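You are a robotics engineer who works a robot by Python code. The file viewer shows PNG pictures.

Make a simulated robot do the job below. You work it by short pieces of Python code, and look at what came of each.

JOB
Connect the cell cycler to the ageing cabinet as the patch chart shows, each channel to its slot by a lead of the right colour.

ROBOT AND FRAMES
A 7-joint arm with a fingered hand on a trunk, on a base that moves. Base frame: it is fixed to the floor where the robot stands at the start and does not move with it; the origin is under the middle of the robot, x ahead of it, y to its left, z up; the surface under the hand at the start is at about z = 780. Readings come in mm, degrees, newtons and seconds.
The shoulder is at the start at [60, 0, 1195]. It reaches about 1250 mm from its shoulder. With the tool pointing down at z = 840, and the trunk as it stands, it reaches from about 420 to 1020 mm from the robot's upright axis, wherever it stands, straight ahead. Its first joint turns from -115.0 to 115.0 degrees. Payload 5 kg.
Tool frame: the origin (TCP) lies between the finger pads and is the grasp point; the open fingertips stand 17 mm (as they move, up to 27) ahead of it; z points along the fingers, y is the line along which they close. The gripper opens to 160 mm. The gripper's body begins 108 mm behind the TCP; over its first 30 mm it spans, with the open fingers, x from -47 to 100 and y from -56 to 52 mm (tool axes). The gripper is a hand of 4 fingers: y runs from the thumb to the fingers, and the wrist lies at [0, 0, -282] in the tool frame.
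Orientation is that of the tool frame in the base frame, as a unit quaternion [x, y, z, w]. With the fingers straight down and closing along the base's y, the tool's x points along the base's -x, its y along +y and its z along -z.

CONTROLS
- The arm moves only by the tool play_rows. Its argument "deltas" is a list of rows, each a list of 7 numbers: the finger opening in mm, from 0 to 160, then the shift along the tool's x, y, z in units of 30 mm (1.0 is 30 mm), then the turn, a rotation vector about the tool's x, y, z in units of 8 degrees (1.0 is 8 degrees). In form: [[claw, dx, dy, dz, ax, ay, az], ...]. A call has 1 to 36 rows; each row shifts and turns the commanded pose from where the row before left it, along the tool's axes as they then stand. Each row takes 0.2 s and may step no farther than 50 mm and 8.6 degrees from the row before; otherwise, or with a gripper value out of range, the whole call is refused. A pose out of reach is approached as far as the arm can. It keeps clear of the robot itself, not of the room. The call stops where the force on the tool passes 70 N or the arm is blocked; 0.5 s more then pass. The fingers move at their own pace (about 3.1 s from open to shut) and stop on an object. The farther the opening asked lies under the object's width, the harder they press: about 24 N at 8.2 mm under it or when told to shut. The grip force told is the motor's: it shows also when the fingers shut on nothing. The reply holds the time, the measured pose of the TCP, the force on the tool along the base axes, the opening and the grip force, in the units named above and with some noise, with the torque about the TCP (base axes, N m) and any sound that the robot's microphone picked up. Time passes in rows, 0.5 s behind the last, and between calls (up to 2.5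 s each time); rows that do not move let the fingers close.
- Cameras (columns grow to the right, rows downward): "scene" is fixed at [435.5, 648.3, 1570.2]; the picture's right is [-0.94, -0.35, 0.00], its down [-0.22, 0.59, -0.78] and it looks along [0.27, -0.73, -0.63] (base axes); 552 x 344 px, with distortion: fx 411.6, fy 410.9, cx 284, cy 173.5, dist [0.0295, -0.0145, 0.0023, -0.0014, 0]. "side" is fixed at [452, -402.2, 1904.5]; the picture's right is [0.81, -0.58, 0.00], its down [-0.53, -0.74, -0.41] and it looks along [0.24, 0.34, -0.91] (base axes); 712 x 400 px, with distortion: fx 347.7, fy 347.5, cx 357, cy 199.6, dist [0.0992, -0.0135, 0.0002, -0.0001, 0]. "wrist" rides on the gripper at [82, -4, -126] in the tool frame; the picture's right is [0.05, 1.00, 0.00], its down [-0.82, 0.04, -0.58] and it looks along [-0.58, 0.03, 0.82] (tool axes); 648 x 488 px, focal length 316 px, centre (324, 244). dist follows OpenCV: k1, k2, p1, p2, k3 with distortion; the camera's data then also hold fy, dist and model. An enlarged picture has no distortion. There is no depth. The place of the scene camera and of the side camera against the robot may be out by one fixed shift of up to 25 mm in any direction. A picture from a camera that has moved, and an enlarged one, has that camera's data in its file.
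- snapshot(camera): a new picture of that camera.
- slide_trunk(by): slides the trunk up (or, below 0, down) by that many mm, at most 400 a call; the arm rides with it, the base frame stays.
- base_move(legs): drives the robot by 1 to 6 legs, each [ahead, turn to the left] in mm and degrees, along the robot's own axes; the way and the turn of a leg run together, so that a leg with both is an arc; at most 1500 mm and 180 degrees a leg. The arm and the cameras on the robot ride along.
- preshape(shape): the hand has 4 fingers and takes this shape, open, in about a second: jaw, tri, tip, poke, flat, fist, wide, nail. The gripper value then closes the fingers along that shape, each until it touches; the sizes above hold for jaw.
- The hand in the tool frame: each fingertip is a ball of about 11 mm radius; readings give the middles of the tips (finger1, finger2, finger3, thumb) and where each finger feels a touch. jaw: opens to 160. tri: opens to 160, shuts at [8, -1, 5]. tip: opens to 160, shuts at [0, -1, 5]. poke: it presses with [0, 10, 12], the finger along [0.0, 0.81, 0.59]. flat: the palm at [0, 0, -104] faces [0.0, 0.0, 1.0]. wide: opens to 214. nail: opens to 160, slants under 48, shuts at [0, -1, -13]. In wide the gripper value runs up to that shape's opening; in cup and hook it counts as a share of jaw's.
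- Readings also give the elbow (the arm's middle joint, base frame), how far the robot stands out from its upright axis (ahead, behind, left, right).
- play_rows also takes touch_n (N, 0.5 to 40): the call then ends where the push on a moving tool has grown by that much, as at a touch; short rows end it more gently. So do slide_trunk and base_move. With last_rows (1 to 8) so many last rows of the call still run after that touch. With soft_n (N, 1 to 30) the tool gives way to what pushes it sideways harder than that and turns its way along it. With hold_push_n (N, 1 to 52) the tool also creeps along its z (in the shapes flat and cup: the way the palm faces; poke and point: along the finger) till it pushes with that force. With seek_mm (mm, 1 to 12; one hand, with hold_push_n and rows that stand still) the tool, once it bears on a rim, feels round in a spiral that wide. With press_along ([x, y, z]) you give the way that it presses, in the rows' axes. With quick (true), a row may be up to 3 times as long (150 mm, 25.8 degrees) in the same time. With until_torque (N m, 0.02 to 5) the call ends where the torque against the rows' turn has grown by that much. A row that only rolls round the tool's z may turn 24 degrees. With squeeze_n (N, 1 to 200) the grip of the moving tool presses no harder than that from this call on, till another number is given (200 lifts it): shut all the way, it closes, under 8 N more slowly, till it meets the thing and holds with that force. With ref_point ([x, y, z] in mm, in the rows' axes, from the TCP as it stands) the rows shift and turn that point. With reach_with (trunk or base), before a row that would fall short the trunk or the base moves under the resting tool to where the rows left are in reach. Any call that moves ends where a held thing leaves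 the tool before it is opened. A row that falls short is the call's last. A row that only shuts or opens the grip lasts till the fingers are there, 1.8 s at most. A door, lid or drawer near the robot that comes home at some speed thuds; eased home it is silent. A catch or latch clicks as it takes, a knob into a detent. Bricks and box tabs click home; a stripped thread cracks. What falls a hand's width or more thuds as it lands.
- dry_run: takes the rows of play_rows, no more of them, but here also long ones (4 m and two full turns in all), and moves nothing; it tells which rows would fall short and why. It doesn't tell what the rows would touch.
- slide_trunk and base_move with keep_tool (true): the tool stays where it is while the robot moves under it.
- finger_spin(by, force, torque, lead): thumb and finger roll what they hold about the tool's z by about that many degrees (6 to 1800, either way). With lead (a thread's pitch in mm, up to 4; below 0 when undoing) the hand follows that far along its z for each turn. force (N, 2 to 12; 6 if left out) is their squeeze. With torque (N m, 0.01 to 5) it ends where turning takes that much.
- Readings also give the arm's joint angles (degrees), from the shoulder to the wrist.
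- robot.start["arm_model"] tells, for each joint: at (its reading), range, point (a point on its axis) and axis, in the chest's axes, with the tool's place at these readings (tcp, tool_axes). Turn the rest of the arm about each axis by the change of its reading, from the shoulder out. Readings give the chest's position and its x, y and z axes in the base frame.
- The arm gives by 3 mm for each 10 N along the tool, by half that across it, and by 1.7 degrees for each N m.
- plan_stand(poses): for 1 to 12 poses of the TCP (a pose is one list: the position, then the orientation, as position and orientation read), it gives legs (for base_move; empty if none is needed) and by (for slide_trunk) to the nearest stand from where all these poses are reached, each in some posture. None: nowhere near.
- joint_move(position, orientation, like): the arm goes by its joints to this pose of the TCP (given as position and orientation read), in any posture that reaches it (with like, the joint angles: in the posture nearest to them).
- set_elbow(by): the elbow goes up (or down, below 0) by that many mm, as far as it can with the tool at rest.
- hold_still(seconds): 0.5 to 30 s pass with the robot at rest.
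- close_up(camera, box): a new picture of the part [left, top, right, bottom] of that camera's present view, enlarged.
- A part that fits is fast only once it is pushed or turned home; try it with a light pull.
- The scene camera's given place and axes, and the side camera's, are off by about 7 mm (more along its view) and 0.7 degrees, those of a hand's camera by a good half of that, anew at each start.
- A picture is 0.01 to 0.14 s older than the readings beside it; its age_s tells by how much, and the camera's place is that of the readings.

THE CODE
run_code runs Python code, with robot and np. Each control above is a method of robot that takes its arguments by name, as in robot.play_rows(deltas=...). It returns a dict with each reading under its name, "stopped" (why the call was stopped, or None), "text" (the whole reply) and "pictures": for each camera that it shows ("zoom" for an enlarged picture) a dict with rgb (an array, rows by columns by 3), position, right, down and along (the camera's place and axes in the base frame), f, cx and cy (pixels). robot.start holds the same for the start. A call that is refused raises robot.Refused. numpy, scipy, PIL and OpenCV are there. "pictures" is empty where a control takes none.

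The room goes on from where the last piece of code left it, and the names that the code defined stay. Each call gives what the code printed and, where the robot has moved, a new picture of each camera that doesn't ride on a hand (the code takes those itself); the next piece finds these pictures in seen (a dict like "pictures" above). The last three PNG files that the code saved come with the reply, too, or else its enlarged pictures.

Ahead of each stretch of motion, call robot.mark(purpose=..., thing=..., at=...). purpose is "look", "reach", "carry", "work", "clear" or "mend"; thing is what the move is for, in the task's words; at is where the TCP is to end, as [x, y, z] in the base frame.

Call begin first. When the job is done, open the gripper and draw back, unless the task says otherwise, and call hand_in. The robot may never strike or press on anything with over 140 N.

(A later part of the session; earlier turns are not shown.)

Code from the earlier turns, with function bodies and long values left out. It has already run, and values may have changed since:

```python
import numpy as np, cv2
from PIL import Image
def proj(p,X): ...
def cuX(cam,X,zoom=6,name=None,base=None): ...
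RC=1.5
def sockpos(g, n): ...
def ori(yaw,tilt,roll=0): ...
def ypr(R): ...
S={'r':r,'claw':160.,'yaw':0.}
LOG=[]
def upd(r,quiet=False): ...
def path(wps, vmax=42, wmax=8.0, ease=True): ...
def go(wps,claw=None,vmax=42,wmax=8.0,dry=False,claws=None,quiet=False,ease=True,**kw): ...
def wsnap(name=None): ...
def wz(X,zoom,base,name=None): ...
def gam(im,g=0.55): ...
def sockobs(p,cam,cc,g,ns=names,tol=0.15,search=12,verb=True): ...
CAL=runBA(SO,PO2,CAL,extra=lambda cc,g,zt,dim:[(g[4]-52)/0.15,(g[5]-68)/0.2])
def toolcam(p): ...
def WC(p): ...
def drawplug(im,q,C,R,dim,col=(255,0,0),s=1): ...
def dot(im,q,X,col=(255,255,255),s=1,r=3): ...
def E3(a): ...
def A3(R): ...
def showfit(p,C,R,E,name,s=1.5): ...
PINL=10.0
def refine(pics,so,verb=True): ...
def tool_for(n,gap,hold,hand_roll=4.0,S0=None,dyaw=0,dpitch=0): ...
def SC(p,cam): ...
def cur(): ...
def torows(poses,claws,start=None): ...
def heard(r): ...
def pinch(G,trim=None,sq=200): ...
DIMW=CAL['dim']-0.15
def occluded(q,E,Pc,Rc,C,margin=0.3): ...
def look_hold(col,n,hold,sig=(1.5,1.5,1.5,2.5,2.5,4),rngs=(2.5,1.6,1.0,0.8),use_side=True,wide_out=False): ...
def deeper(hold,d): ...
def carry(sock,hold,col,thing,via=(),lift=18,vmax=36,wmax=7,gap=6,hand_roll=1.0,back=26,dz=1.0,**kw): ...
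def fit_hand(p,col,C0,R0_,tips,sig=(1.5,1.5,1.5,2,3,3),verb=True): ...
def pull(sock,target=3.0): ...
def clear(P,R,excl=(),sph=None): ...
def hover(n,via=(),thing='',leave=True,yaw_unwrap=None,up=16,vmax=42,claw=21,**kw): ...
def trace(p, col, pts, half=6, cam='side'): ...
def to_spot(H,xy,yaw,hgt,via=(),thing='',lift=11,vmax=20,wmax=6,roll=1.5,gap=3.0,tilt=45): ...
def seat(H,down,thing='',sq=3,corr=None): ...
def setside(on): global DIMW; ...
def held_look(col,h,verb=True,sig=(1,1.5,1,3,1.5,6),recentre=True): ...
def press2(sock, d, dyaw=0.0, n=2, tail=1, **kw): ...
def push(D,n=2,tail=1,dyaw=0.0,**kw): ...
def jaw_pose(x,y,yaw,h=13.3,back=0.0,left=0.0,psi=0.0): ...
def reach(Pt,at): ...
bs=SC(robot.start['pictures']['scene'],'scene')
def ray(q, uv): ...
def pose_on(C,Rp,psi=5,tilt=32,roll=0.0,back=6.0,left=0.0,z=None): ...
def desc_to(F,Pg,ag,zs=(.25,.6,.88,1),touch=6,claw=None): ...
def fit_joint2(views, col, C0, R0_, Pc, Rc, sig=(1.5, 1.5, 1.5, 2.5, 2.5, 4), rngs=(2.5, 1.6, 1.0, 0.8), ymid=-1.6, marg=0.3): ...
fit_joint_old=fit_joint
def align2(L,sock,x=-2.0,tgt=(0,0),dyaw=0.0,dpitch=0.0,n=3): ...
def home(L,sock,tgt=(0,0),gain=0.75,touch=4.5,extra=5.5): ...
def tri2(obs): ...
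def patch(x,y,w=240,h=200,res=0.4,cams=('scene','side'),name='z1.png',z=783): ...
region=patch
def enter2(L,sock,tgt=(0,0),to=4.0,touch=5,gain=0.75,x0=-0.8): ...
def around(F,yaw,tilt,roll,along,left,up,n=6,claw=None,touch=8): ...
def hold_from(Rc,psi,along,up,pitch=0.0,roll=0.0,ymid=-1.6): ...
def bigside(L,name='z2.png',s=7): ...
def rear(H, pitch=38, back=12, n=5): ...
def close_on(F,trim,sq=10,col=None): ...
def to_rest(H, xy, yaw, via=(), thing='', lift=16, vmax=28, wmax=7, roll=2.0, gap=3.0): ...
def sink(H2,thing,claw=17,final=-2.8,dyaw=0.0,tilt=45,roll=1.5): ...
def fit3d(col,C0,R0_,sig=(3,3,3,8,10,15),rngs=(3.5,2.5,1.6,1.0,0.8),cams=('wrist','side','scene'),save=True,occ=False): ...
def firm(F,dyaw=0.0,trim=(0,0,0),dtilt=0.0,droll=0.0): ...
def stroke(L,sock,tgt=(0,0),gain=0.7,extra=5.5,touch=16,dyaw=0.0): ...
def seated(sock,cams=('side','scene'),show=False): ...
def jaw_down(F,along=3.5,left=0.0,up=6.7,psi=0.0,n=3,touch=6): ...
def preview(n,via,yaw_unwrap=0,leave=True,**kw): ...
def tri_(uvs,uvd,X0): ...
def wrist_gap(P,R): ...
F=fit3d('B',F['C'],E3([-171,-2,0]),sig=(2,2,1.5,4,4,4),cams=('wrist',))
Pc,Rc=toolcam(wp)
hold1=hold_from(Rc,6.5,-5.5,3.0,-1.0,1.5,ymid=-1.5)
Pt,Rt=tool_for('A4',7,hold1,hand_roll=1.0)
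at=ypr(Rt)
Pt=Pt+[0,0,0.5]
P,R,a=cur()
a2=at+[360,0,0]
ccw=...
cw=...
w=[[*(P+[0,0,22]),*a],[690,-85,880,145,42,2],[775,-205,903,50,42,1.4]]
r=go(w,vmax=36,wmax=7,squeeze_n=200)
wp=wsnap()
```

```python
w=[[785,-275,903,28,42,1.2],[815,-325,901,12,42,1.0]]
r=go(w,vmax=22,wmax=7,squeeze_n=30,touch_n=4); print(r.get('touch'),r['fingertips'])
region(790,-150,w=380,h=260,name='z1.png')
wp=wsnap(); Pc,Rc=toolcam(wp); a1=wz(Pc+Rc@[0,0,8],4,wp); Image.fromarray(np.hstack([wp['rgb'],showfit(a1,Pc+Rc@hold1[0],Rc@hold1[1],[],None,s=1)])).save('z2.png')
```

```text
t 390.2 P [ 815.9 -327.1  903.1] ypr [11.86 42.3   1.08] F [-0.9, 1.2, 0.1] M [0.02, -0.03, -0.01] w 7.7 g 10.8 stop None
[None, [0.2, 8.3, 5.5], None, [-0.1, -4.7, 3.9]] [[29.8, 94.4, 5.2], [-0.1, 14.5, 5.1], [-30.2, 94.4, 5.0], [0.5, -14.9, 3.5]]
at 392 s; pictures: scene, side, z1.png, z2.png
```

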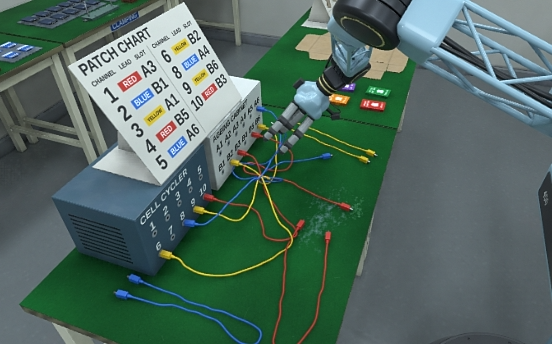

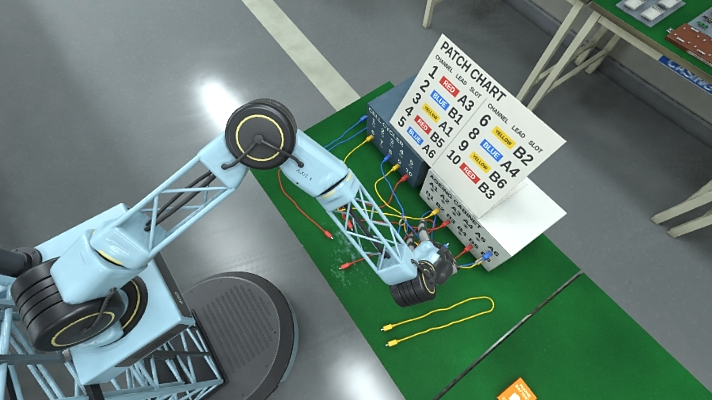

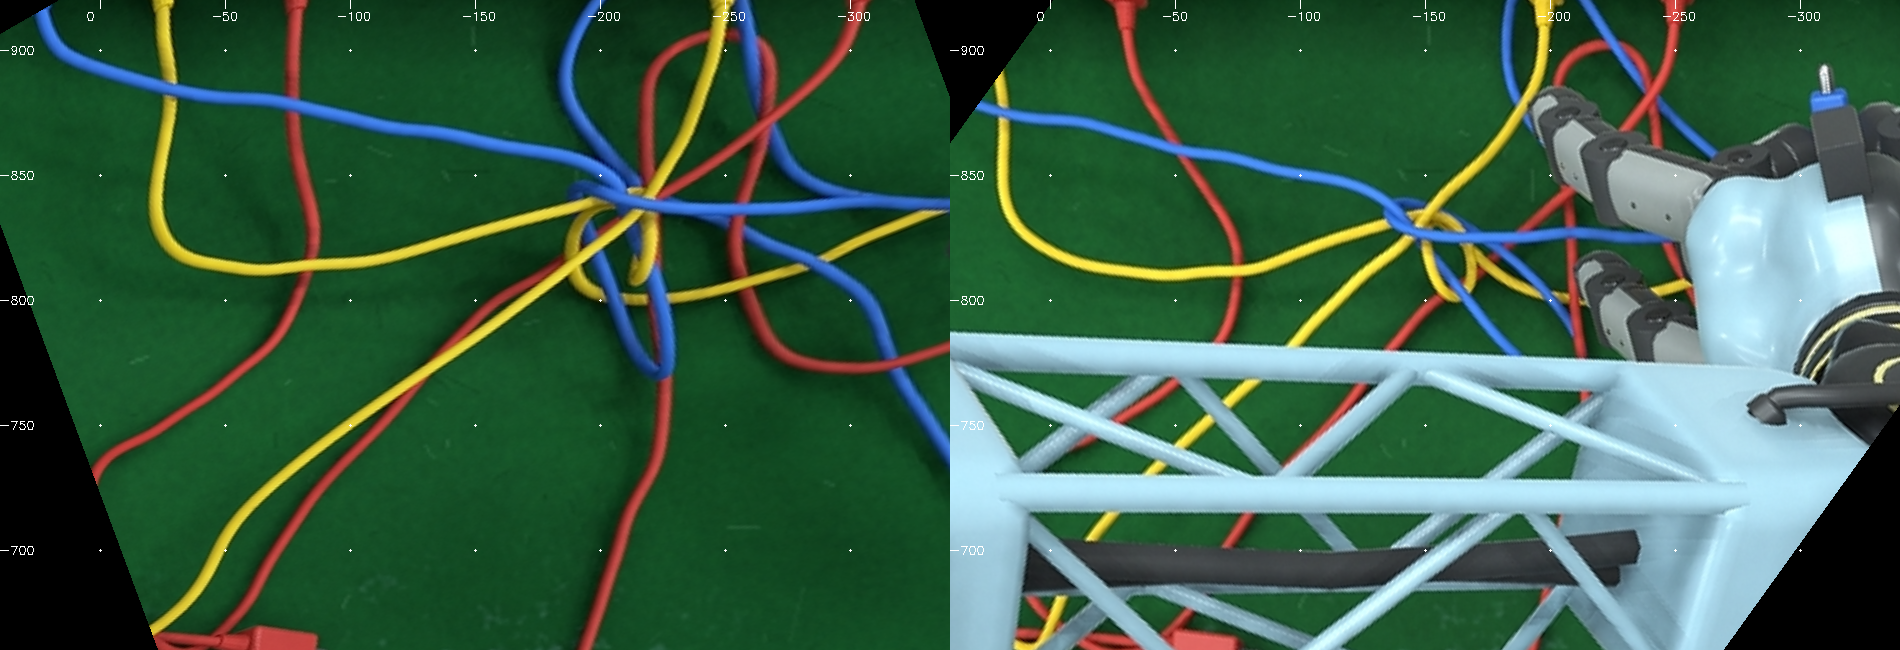

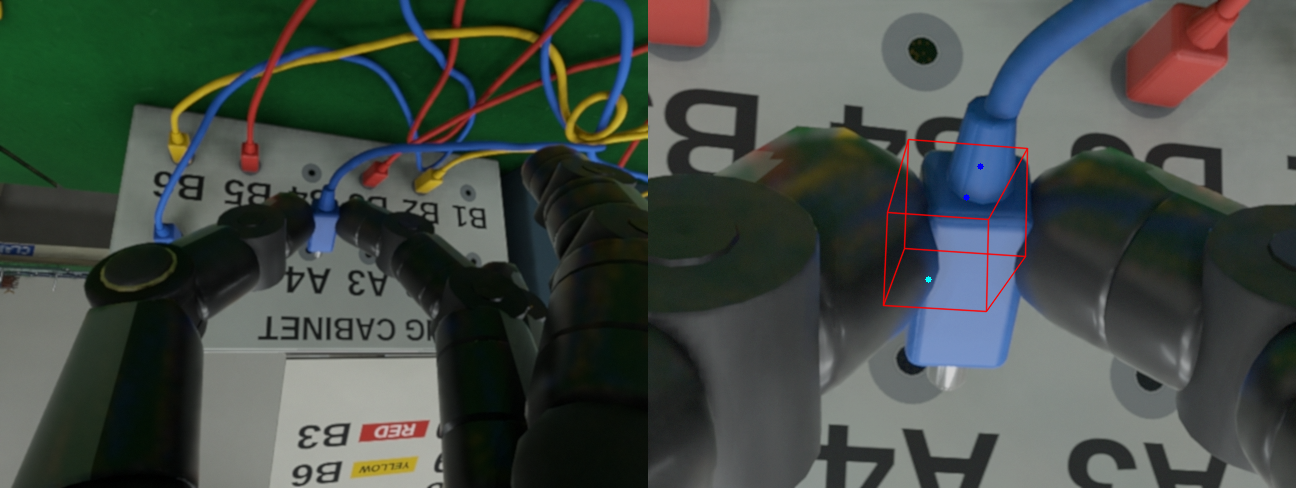

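```python
print([(i,round(l['clock']),l['grip_width'],l['grasp_force']) for i,l in enumerate(LOG) if l['grip_width']<14])
pin=Pc+Rc@[0,-0.3,5]; Rp_=E3([5,-33,0]); C_=pin-Rp_@[-5.5,0,3.0]
F=fit3d('B',C_,Rp_,sig=(2,1,2,5,8,5),cams=('wrist','side'),occ=True)
print(F['Rp'].T@(pin-F['C']))
```

```text
[(7, 14, 6.8, 24.1), (8, 16, 7.6, 10.6), (9, 17, 7.6, 10.7), (10, 18, 7.8, 5.0), (11, 20, 6.3, 4.6), (12, 21, 0.1, 6.5), (16, 27, 8.0, 8.4), (20, 31, 10.0, 9.2), (21, 33, 11.5, 3.7), (22, 34, 9.8, 11.3), (23, 36, 9.9, 23.8), (24, 39, 10.6, 24.6), (25, 40, 9.6, 10.8), (26, 41, 8.8, 23.7), (30, 49, 10.5, 12.1), (36, 57, 8.5, 10.5), (37, 60, 7.4, 6.5), (38, 62, 0.0, 5.6), (42, 67, 10.4, 2.0), (43, 68, 8.8, 3.1), (44, 69, 7.3, 24.1), (45, 71, 8.0, 10.8), (46, 72, 8.0, 10.7), (47, 74, 0.0, 3.9), (50, 78, 8.8, 23.8), (51, 80, 8.3, 10.6), (52, 82, 7.2, 3.8), (53, 85, 3.8, 10.7), (54, 86, 3.9, 10.8), (55, 88, 4.1, 11.7), (56, 89, 4.4, 24.2), (57, 91, 4.2, 24.0), (61, 98, 6.8, 23.9), (62, 100, 6.1, 24.2), (63, 103, 4.8, 2.6), (64, 104, 0.0, 0.1), (69, 118, 7.7, 23.6), (70, 121, 8.4, 11.0), (71, 122, 8.4, 10.8), (72, 124, 8.8, 24.0), (73, 126, 9.2, 24.1), (74, 128, 9.3, 24.8), (75, 128, 9.8, 23.6), (76, 130, 7.9, 24.1), (77, 130, 8.0, 23.8), (83, 141, 9.5, 16.1), (84, 145, 4.0, 3.6), (86, 149, 5.6, 9.6), (87, 152, 4.4, 10.3), (92, 162, 11.2, 24.0), (93, 165, 11.1, 24.3), (94, 166, 11.1, 23.9), (95, 168, 11.3, 24.4), (96, 170, 11.5, 24.4), (97, 171, 11.4, 23.5), (98, 172, 11.2, 23.9), (103, 180, 8.6, 23.9), (104, 183, 8.3, 24.5), (105, 186, 7.9, 24.2), (106, 188, 0.0, 0.1), (111, 203, 9.2, 24.2), (112, 205, 8.9, 10.9), (113, 208, 9.4, 4.0), (116, 214, 6.8, 24.1), (117, 217, 7.6, 10.7), (118, 218, 7.1, 10.9), (119, 221, 7.2, 24.5), (120, 222, 6.8, 24.0), (125, 230, 0.9, 3.7), (128, 235, 4.8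, 9.7), (129, 236, 4.8, 4.9), (132, 241, 3.4, 10.1), (133, 244, 3.4, 4.5), (136, 248, 11.5, 24.4), (137, 253, 11.1, 23.6), (138, 255, 11.1, 24.1), (139, 261, 11.1, 24.1), (140, 262, 10.9, 23.6), (146, 273, 8.0, 0.0), (147, 274, 4.2, 12.1), (148, 276, 0.2, 12.1), (151, 279, 11.3, 13.8), (152, 281, 8.8, 14.3), (158, 290, 11.1, 24.5), (159, 295, 10.9, 24.4), (160, 296, 10.9, 24.1), (161, 299, 11.1, 24.0), (162, 300, 11.2, 23.8), (163, 302, 11.2, 24.2), (167, 312, 8.0, 10.6), (168, 314, 7.5, 4.9), (170, 317, 8.7, 24.3), (171, 323, 8.7, 24.1), (172, 324, 8.7, 24.1), (173, 326, 8.8, 24.2), (174, 328, 8.5, 24.0), (178, 338, 8.8, 10.2), (179, 340, 7.9, 4.8), (181, 343, 7.9, 24.1), (182, 345, 7.8, 24.4), (183, 350, 7.8, 24.5), (184, 351, 8.7, 24.1), (185, 354, 8.8, 23.8), (186, 355, 8.6, 24.2), (190, 365, 8.5, 9.9), (191, 369, 8.0, 4.1), (195, 374, 8.5, 23.5), (196, 380, 8.1, 10.9), (197, 390, 7.7, 10.8)]
C [ 825.39 -324.03  898.33] ypr [  7.11 -29.08   1.74] edges [12, 16] fit [ 0.4   1.01 -0.36  1.85  3.91  2.9 ]
[-6.14 -0.67  2.99]
at 392 s; pictures: z1.png
```

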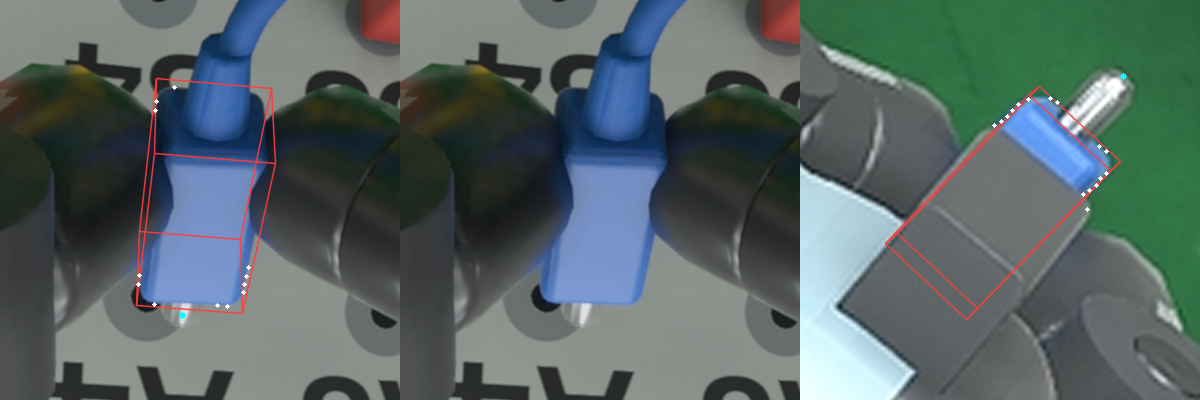

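```python
hold2=F['hold']; S0=sockpos(CAL['g'],'A4')
Rt=ori(8.5,17,1.0); Rp_=Rt@hold2[1]; print(A3(Rp_))
tip_t=hold2[0]+hold2[1][:,0]*(CAL['dim'][0]/2+PINL); Pt=S0+[-9,0,-1]-Rt@tip_t; print(Pt,clear(Pt,Rt,['Bl2a']),wrist_gap(Pt,Rt))
w=[[858,-316,900,9.5,27,1.0],[*Pt,8.5,17,1.0]]
print(go(w,dry=True,vmax=18,wmax=6))
robot.mark(purpose='carry',thing='blue lead of channel 8, plug to slot A4',at=[float(x) for x in Pt])
r=go(w,vmax=18,wmax=6,squeeze_n=200); print(r.get('touch'),r['fingertips'])
L=look_hold('B','A4',hold2,sig=(2,2,2,4,8,4),rngs=(4,2.5,1.6,1.0,0.8),wide_out=True)
```

```text
[ 4.79 -3.84 -0.15]
[ 890.83 -312.78  895.84] [(21.6, 'cabinet', 0), (40.0, 'A6', 1), (42.7, 'A6', 2)] 205.56428586161266
('every row is in reach\nfingertips at the last pose, as now bent (base frame): [[850.0, -223.0, 882.0], [891.0, -296.0, 888.0], [907.0, -214.0, 899.0], [894.0, -326.0, 890.0]]', 7)
t 394.0 P [ 892.  -310.4  894.9] ypr [ 8.34 16.88  0.73] F [-0.7, 0.3, -0.1] M [0.04, 0.01, -0.02] w 8.7 g 10.6 stop None
[None, [0.2, 7.2, 6.0], None, [-0.4, -5.9, 4.0]] [[29.1, 95.5, 5.0], [-0.1, 14.5, 5.1], [-29.9, 94.8, 2.6], [-0.8, -16.5, 3.0]]
sockets ['A4', 'B1'] [] edges [9, 0] fit [ 0.84 -1.08 -0.15  5.6   2.22  1.  ]
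plug ypr [10.25 -1.54  0.33] hand [ 8.37 16.96  0.85] pinch vs plug [-7.19 -0.64  2.89] TIP-SOCKET [-6.6   3.38 -3.81] sd 0.45 0.76
at 394 s; pictures: scene, side, z1.png, z2.png
```

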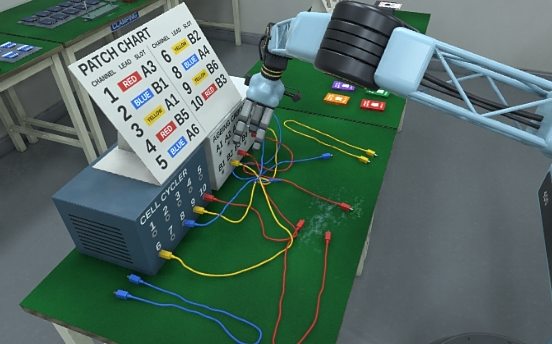

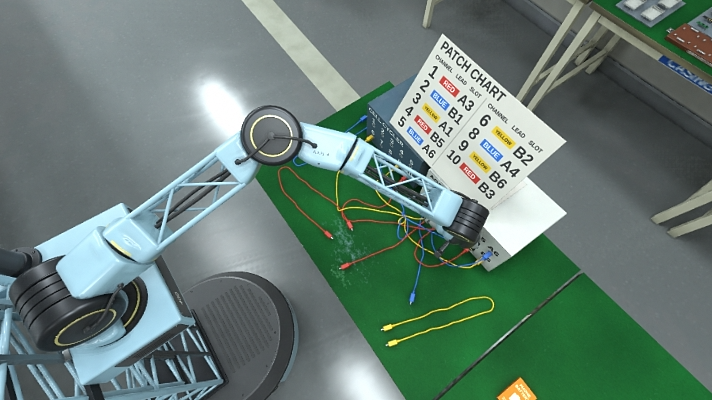

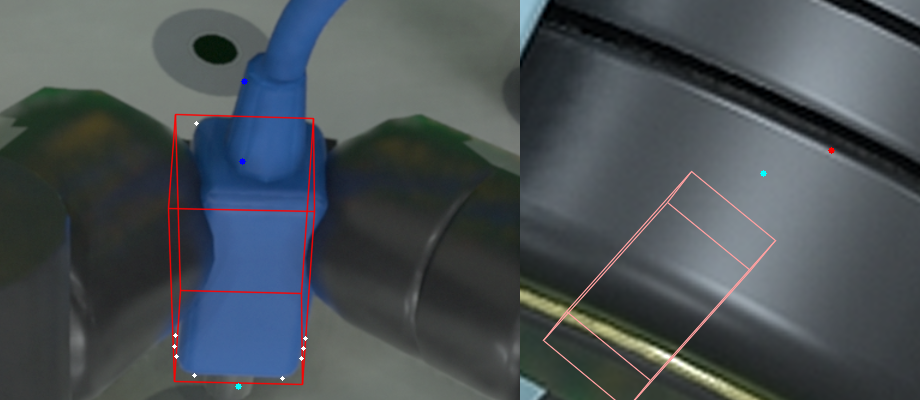

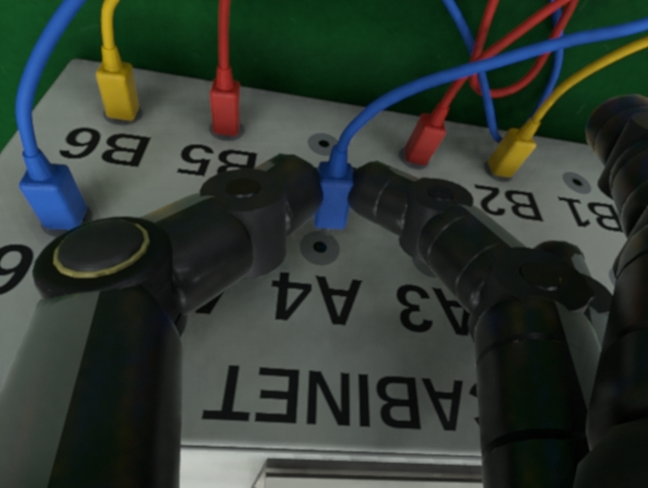

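```python
S0=sockpos(CAL['g'],'A4'); wp=L['wp']; Pc,Rc=L['Pc'],L['Rc']
a5=wz(Pc+Rc@[0,0,8]+[10,0,0],4,wsnap()); sc=cuX('scene',S0+[-15,0,0],6,base=bs)
Image.fromarray(cv2.resize(gam(a5['rgb'],.6),None,fx=2,fy=2,interpolation=cv2.INTER_CUBIC)).save('z1.png')
Image.fromarray(cv2.resize(gam(sc['rgb'],.7),None,fx=2.5,fy=2.5,interpolation=cv2.INTER_CUBIC)).save('z2.png')
print(DIMW,CAL['dim'],PINL,RC)
```

```text
[26.18 13.39 12.56] [26.33 13.54 12.71] 10.0 1.5
at 394 s; pictures: z1.png, z2.png
```

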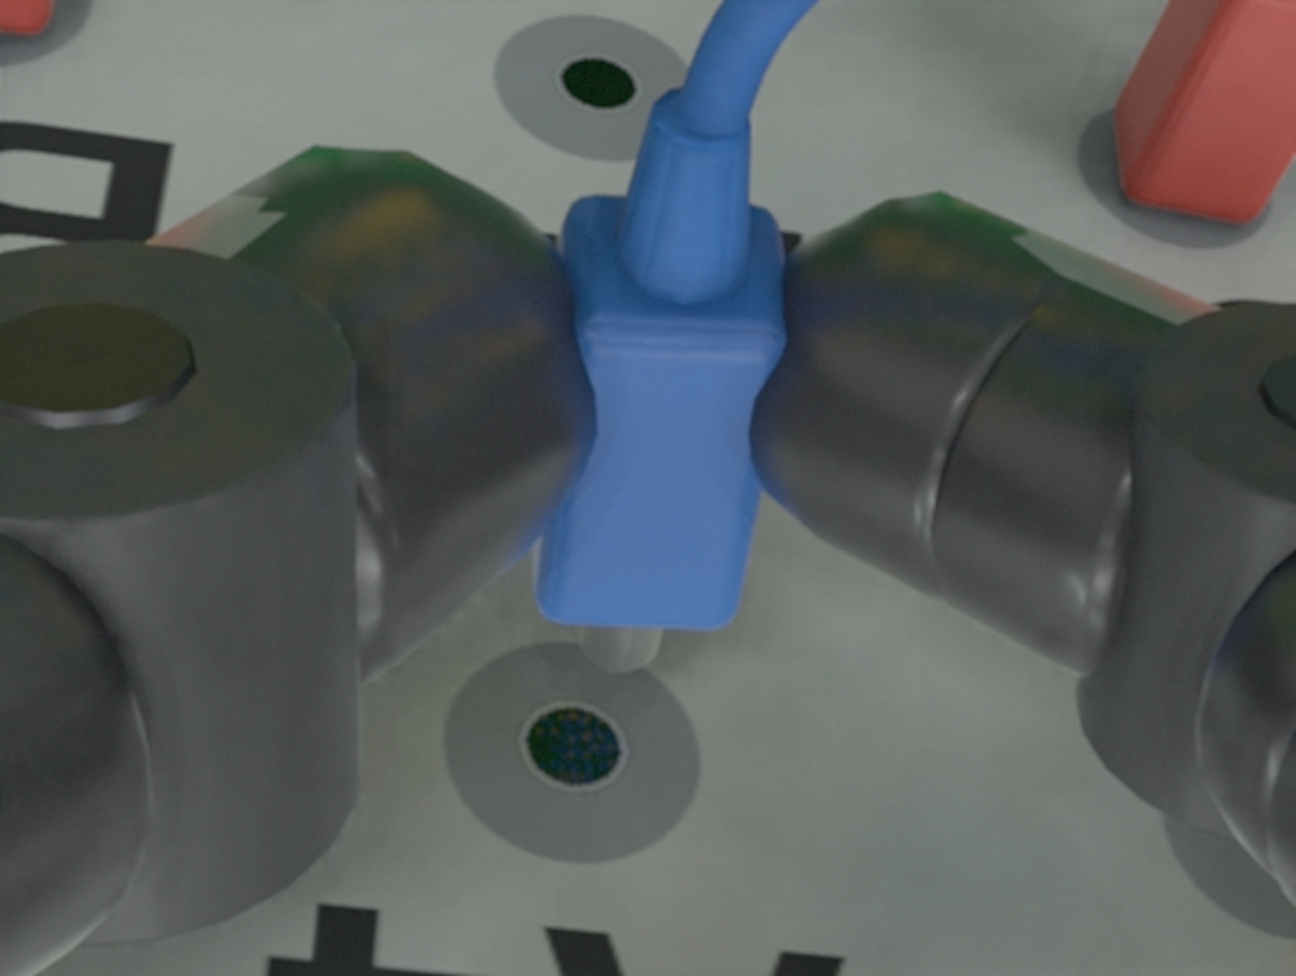

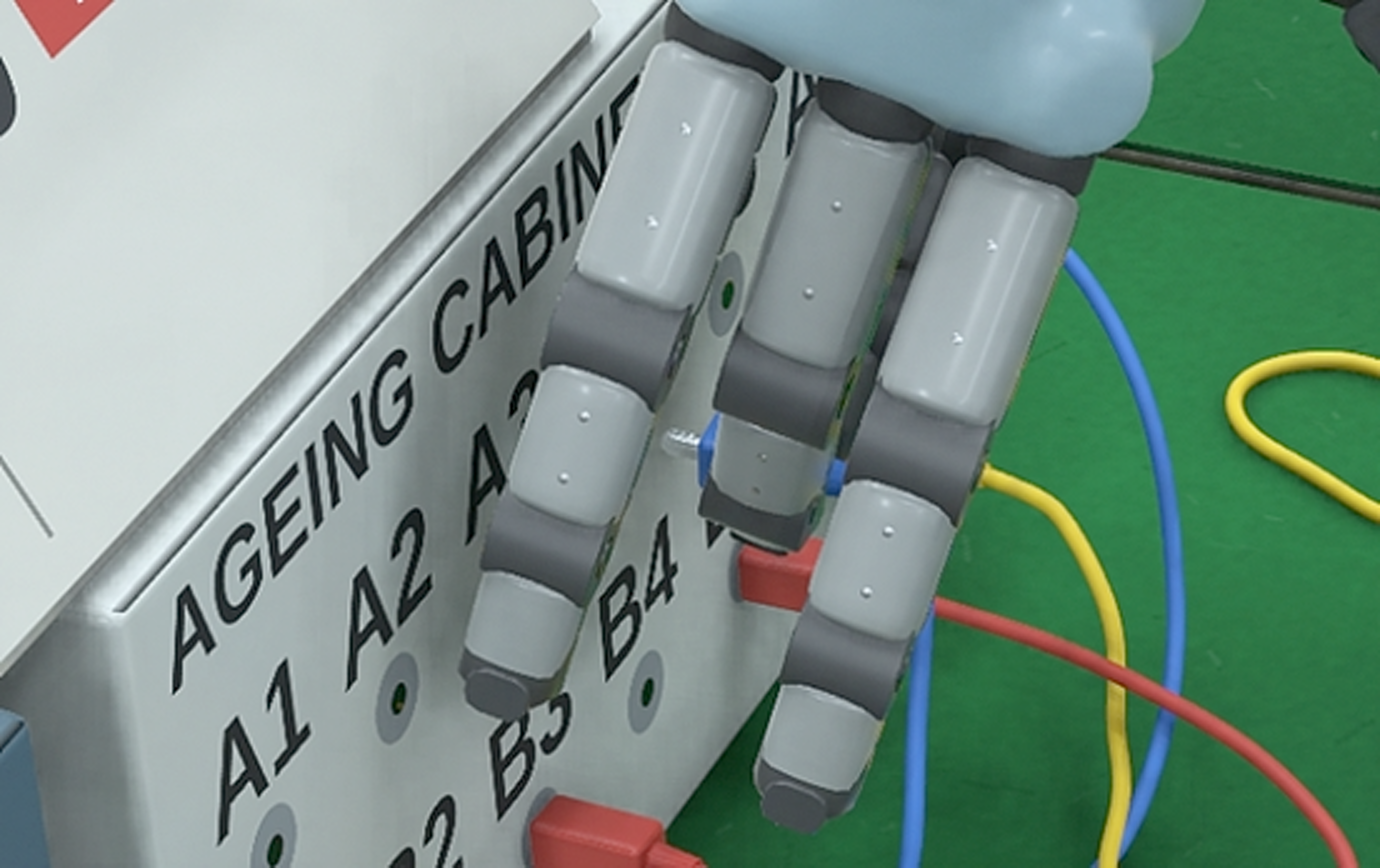

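```python
def anchor(q,pts):
    q=dict(q); dd=np.array([np.array(uv,float)-proj(q,sockpos(CAL['g'],n)) for n,uv in pts]); print('ring offsets px',dd.round(1).tolist()); d=dd.mean(0); q['cx']=q['cx']+d[0]; q['cy']=q['cy']+d[1]; return q
px=lambda u,v,s:((u+0.5)/s-0.5,(v+0.5)/s-0.5)
qw=anchor(WC(a5),[('A4',px(573,746,2)),('A4',px(573,746,2)),('B4',px(598,82,2))]); qw['cam']='wrist'
qsn=anchor(SC(sc,'scene'),[('A5',px(727,293,2.5)),('A2',px(398,697,2.5)),('B4',px(646,692,2.5)),('A1',px(275,848,2.5))])
X,e=tri2([(qw,px(620,632,2)),(qsn,px(678,440,2.5))]); print('pin ball centre - socket',X-S0,e)
Rp0=E3([4,-4,0]); C0=X-Rp0[:,0]*(13.15+10-2.4)
C,Rp,Es,v,sd=fit_joint_old([(qw,DIMW,0.2),(qsn,CAL['dim'],0.45)],'B',C0,Rp0,Pc+[0,0,900],Rc,(0.7,0.7,0.7,3,4,3),(1.6,1.2,0.8,0.7))
print(C,A3(Rp),[len(E) for E in Es],v,'tip-socket',C+Rp[:,0]*23.15-S0,'pinch',Rp.T@(Pc+Rc@[0,-1.2,5]-C))
im=cv2.resize(gam(a5['rgb'],.6),None,fx=2,fy=2,interpolation=cv2.INTER_CUBIC); drawplug(im,qw,C,Rp,CAL['dim'],col=(255,60,60),s=2)
for e_ in Es[0]: cv2.circle(im,tuple(np.round(e_*2+.5).astype(int).tolist()),2,(255,255,255),-1)
im2=cv2.resize(gam(sc['rgb'],.7),None,fx=5,fy=5,interpolation=cv2.INTER_CUBIC); drawplug(im2,qsn,C,Rp,CAL['dim'],col=(255,60,60),s=5); dot(im2,qsn,S0,(255,0,0),s=5)
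Image.fromarray(np.hstack([im[40:840,350:950],im2[500:1300,1150:1850]])).save('z1.png')
```

```text
ring offsets px [[-1.8, -3.9], [-1.8, -3.9], [-1.3, -3.5]]
ring offsets px [[0.5, -0.4], [0.5, -0.2], [0.2, 0.3], [0.8, -0.5]]
pin ball centre - socket [-12.51   0.99  -1.26] [0.19, 0.19]
[ 899.03 -310.36  888.08] [ 6.19 -2.25  0.31] [31, 9] [ 1.45 -0.44 -0.29  2.19  1.75  0.47] tip-socket [-8.66  1.7  -1.99] pinch [-4.93 -0.55  1.36]
at 394 s; pictures: z1.png
```

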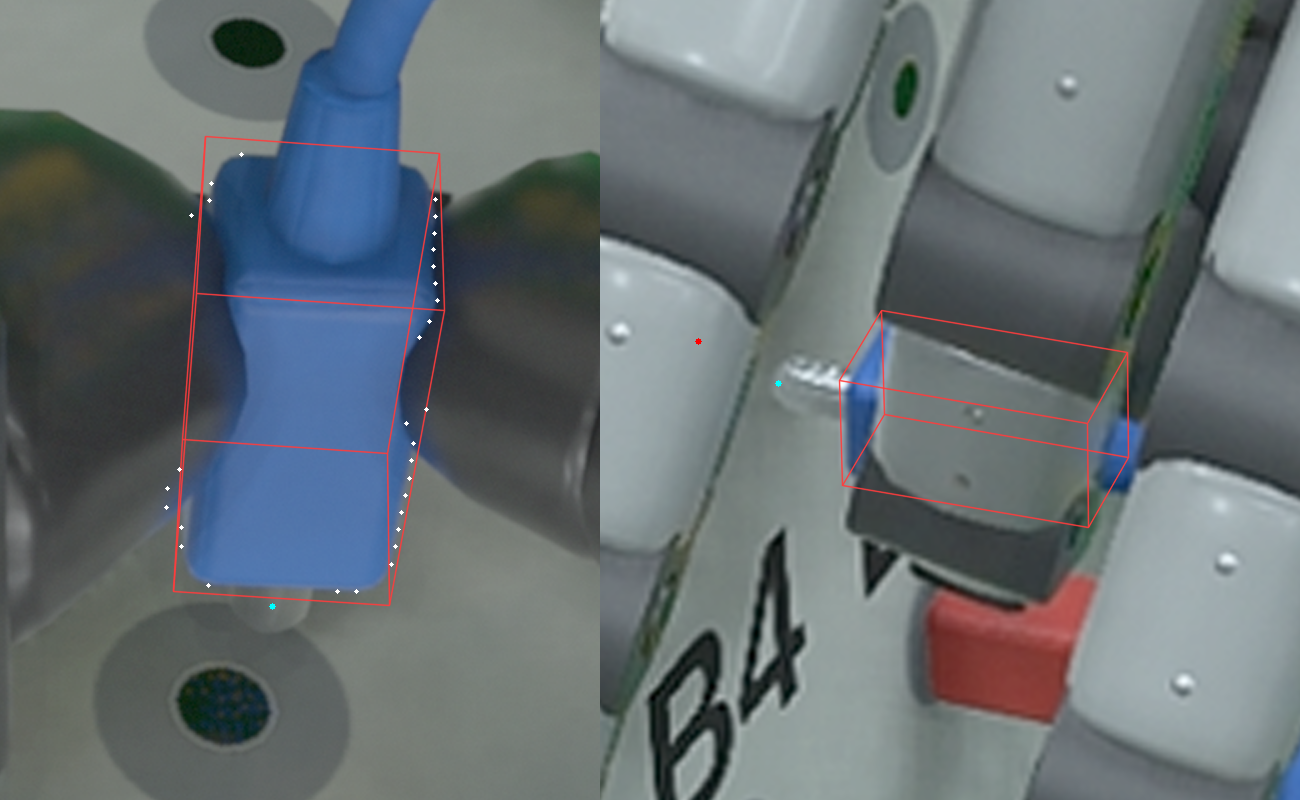

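```python
def look2(col,n,hold,sig=(0.8,0.8,0.8,2,3,3),rngs=(1.8,1.2,0.8,0.7),soff=(0.5,-0.2)):
    wp=wsnap(); Pc,Rc=toolcam(wp); S0=sockpos(CAL['g'],n)
    a=wz(Pc+Rc@[0,0,8]+[10,0,0],4,wp); wide=wz(Pc+Rc@[0,0,9]+[25,0,10],1.25,wp)
    so=sockobs(wide,'wrist',CAL['cc'],CAL['g'],search=5,verb=False)+sockobs(a,'wrist',CAL['cc'],CAL['g'],search=5,verb=False); refine([wp,a,wide],so,verb=False)
    Pc,Rc=toolcam(wp); qw=WC(a); qw['cam']='wrist'
    sc=cuX('scene',S0+[-15,0,0],6,base=bs); qs=SC(sc,'scene'); ss=sockobs(sc,'scene',CAL['cc'],CAL['g'],search=3,verb=False,tol=0.25)
    dd=np.median([uv-proj(qs,sockpos(CAL['g'],m)) for _,m,_,uv in ss],0) if ss else np.array(soff); qs['cx']+=dd[0]; qs['cy']+=dd[1]
    C,Rp,Es,v,sd=fit_joint_old([(qw,DIMW,0.2),(qs,CAL['dim'],0.45)],col,Pc+Rc@hold[0],Rc@hold[1],Pc+[0,0,900],Rc,sig,rngs)
    tip=C+Rp[:,0]*23.15; print([o[1] for o in so],[o[1] for o in ss],dd,[len(E) for E in Es],v); print('plug',A3(Rp),'hand',ypr(Rc),'TIP-SOCKET',tip-S0,'pinch',Rp.T@(Pc+Rc@[0,-1.2,5]-C))
    im=cv2.resize(gam(a['rgb'],.6),None,fx=2,fy=2,interpolation=cv2.INTER_CUBIC); drawplug(im,qw,C,Rp,CAL['dim'],col=(255,60,60),s=2); dot(im,qw,S0,(255,0,0),s=2)
    im2=cv2.resize(gam(sc['rgb'],.7),None,fx=5,fy=5,interpolation=cv2.INTER_CUBIC); drawplug(im2,qs,C,Rp,CAL['dim'],col=(255,60,60),s=5); dot(im2,qs,S0,(255,0,0),s=5)
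    u,v_=(proj(qs,tip)*5).astype(int)
    Image.fromarray(np.hstack([im[40:840,350:950],im2[v_-400:v_+400,u-250:u+450]])).save('z1.png')
    return dict(C=C,Rp=Rp,Pc=Pc,Rc=Rc,tip=tip,hold=(Rc.T@(C-Pc),Rc.T@Rp),col=col,qw=qw,qs=qs,a=a,sc=sc)
Rp_=E3([5,-2.5,0.3]); tip_=S0+[-9.4,1.45,-1.55]; C_=tip_-Rp_[:,0]*23.15
L=dict(C=C_,Rp=Rp_,Pc=Pc,Rc=Rc,tip=tip_,hold=(Rc.T@(C_-Pc),Rc.T@Rp_),col='B')
robot.mark(purpose='work',thing='blue plug into slot A4',at=[float(x) for x in Pc+[19,-1,1.5]])
align2(L,'A4',x=-3,tgt=(0.1,0.1),n=3)
L=look2('B','A4',L['hold'])
```

```text
t 394.8 P [ 898.5 -312.6  893.9] ypr [ 8.35 16.89  0.85] F [-0.3, -0.7, -0.1] M [0.0, 0.03, -0.01] w 9.0 g 10.7 stop None
[] ['A2', 'B4'] [-0.07  0.15] [31, 9] [ 0.44 -0.1  -0.16  1.36  0.43 -0.06]
plug [ 6.34 -2.06  0.12] hand [ 8.33 16.94  0.78] TIP-SOCKET [-2.89 -0.08 -2.26] pinch [-4.63 -0.74  1.14]
at 395 s; pictures: scene, side, z1.png
```

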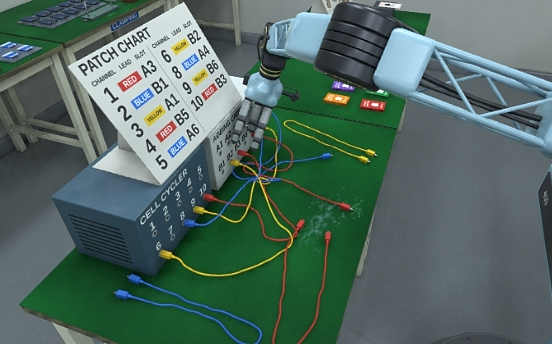

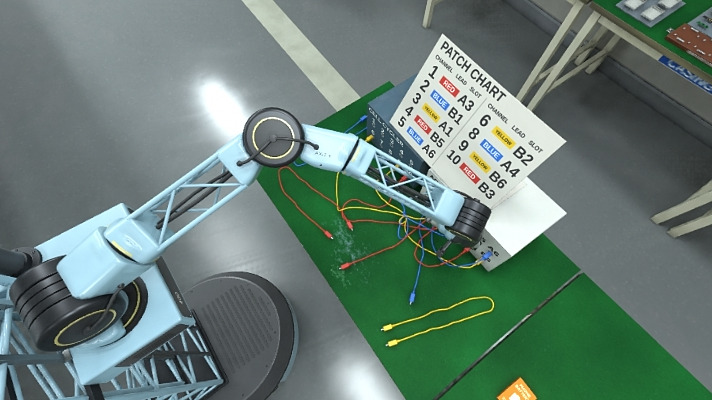

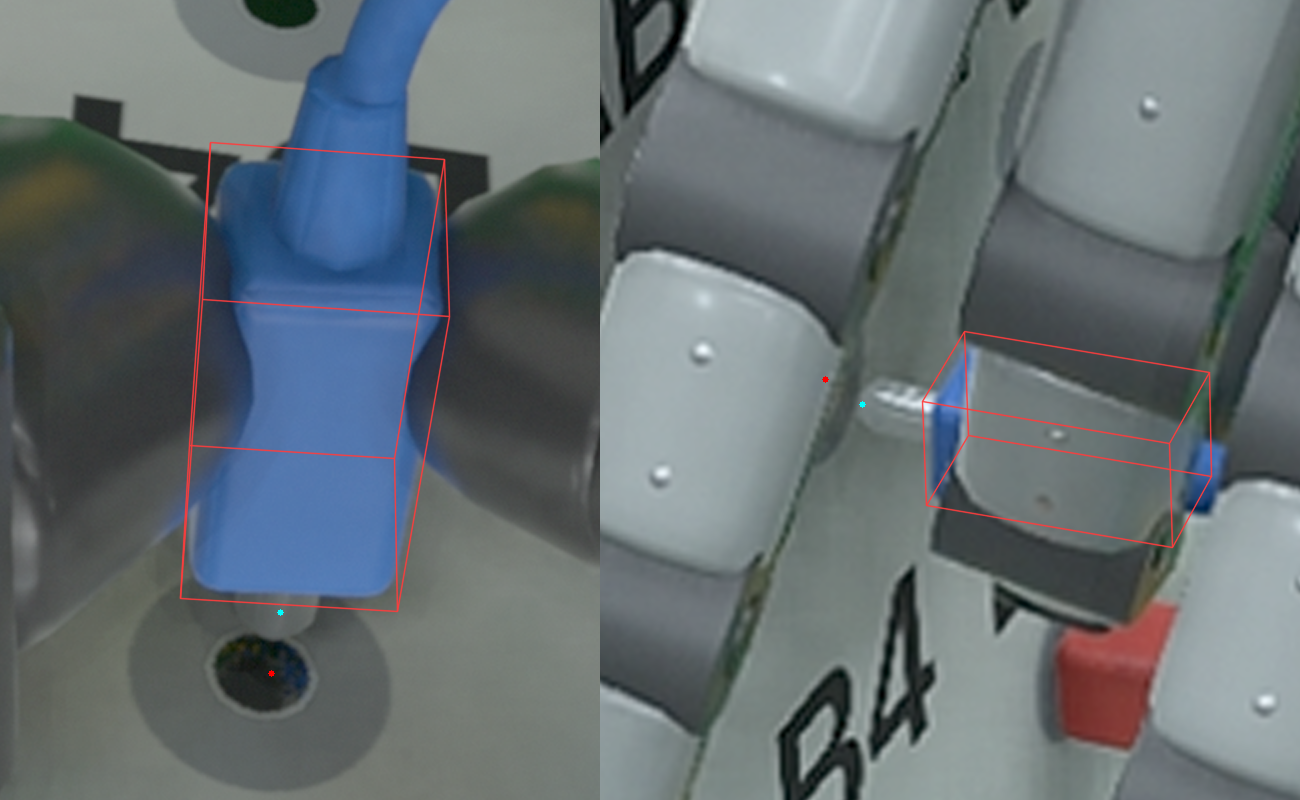

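```python
Pc,Rc=L['Pc'],L['Rc']
ps=[(Pc+np.array(d),Rc) for d in ([0.6,-0.2,1.3],[1.6,-0.3,2.2],[3.0,-0.3,2.2],[4.5,-0.3,2.2],[6,-0.3,2.2],[7.2,-0.3,2.2])]
r=upd(robot.play_rows(deltas=torows(ps,[0]*len(ps),(Pc,Rc)),touch_n=6)); print(heard(r),r.get('touch'))
L=look2('B','A4',L['hold'])
```

```text
t 396.6 P [ 903.9 -313.6  897.1] ypr [ 8.35 16.89  0.85] F [-3.0, 2.1, -1.0] M [-0.01, 0.02, 0.02] w 9.0 g 21.3 stop None
[] [None, [-0.3, 7.2, 6.3], None, [-0.5, -6.2, 3.7]]
['B4'] ['B4'] [-0.09  0.11] [30, 6] [ 0.05  0.53 -0.4   1.15  2.03 -0.79]
plug [ 7.5 -0.1 -0.6] hand [ 8.35 17.01  0.89] TIP-SOCKET [ 2.01  0.65 -0.3 ] pinch [-4.76 -1.19  1.35]
at 397 s; pictures: scene, side, z1.png
```

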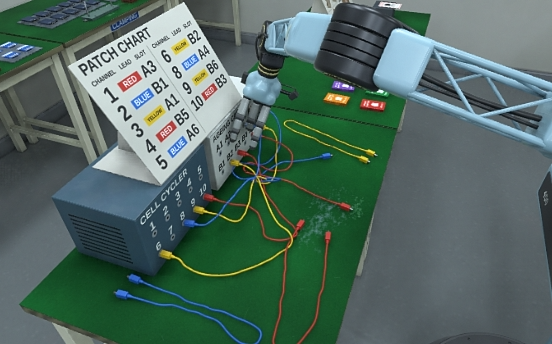

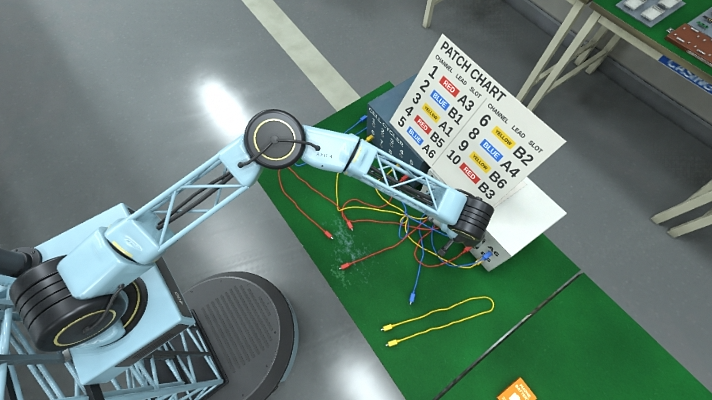

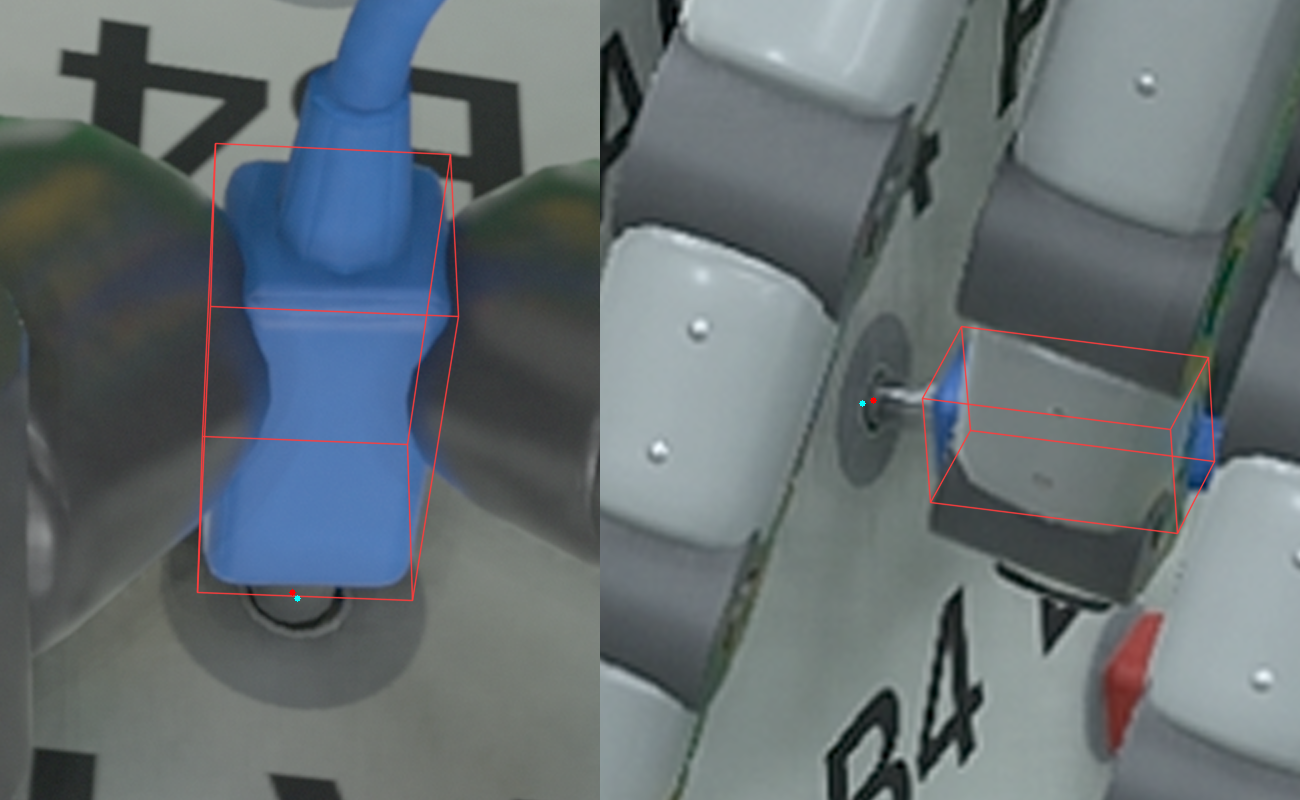

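```python
Pc,Rc=L['Pc'],L['Rc']; pin=Pc+Rc@[0,-1.2,5]; ps=[]
for T,yw,dx,dy in ((20,8.3,0.7,0.7),(25,8.0,1.6,1.1),(31,7.6,2.6,1.5),(37,7.1,3.5,1.8),(43,6.6,4.2,2.0),(48,6.2,4.8,2.1),(50,6.0,5.0,2.1)):
    R_=ori(yw,T,0.9); ps.append((pin+[dx,dy,0]-R_@[0,-1.2,5],R_))
print(robot.dry_run(deltas=torows(ps,[0]*len(ps),(Pc,Rc)))['text'])
r=upd(robot.play_rows(deltas=torows(ps,[0]*len(ps),(Pc,Rc)),touch_n=9)); print(heard(r),r.get('touch'))
wp=wsnap(); Pc,Rc=toolcam(wp); hold3=hold_from(Rc,2.0,-4.8,1.5,0,0,ymid=-0.8)
L=look_hold('B','A4',hold3,sig=(1.5,1.5,1.5,3,4,4)); bigside(L)
```

```text
every row is in reach
fingertips at the last pose, as now bent (base frame): [[882.0, -218.0, 872.0], [910.0, -296.0, 893.0], [919.0, -215.0, 918.0], [911.0, -326.0, 894.0]]
t 399.0 P [ 906.3 -311.1  896.4] ypr [ 5.93 49.68  0.8 ] F [-2.7, 1.2, 0.1] M [0.0, 0.03, 0.04] w 6.5 g 24.7 stop None
[] [None, [0.1, 8.5, 5.0], None, [-0.9, -3.3, 3.4]]
sockets ['A2', 'B4'] ['A3', 'A5', 'B1'] edges [6, 16] fit [-1.56  0.23 -1.08  8.59 -1.5  -0.18]
plug ypr [12.51 -1.55 -0.16] hand [ 5.91 49.82  0.87] pinch vs plug [-3.31 -0.94  2.64] TIP-SOCKET [5.01 2.84 0.39] sd 0.47 0.23
at 400 s; pictures: scene, side, z1.png, z2.png
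```

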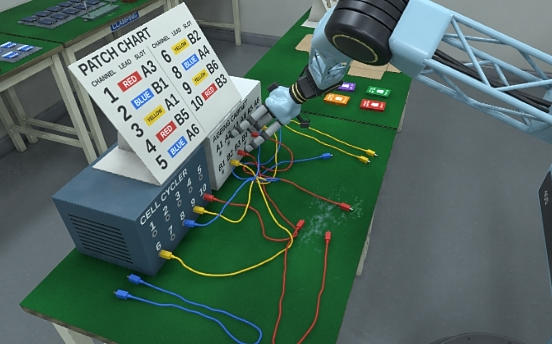

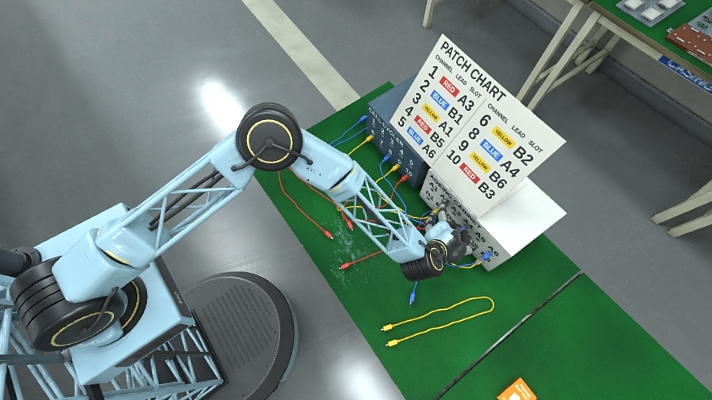

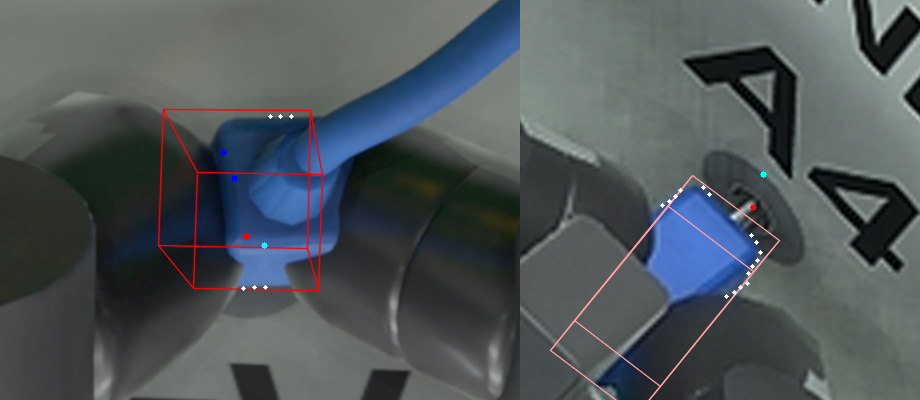

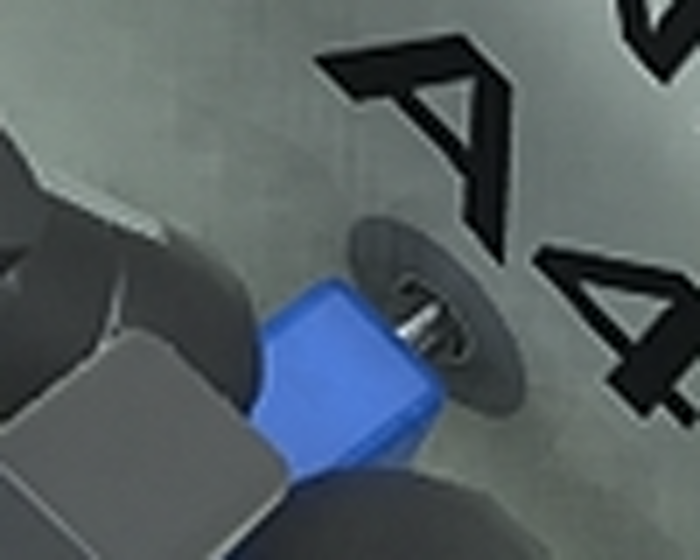

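```python
print(S['r']['fingertips'])
for ro in (-12,):
    Rp_=E3([2,-1,ro]); C_=S0+[4.7,0.2,0.2]-Rp_[:,0]*23.15
    F=fit3d('B',C_,Rp_,sig=(1.5,0.7,0.7,2,3,8),cams=('wrist','side'),occ=True,rngs=(2.5,1.6,1.0,0.8))
    print('tip',F['C']+F['Rp'][:,0]*23.15-S0,'pinch',F['Rp'].T@(F['Pc']+F['Rc']@[0,1.5,5]-F['C']))
a5=wz(F['Pc']+F['Rc']@[0,0,8],6,wsnap()); Image.fromarray(cv2.resize(gam(a5['rgb'],.55),None,fx=1.6,fy=1.6,interpolation=cv2.INTER_CUBIC)).save('z2.png')
```

```text
[[29.1, 95.5, 5.0], [-0.2, 11.5, 5.5], [-29.9, 94.8, 2.6], [-0.3, -13.5, 1.8]]
C [ 912.6 -309.3  889. ] ypr [ 0.45 -1.88  0.82] edges [11, 14] fit [ 0.34  1.21 -1.56 -1.7  -0.54 12.79]
tip [ 5.05  0.45 -1.22] pinch [-3.05  0.02  2.7 ]
at 400 s; pictures: z1.png, z2.png
```

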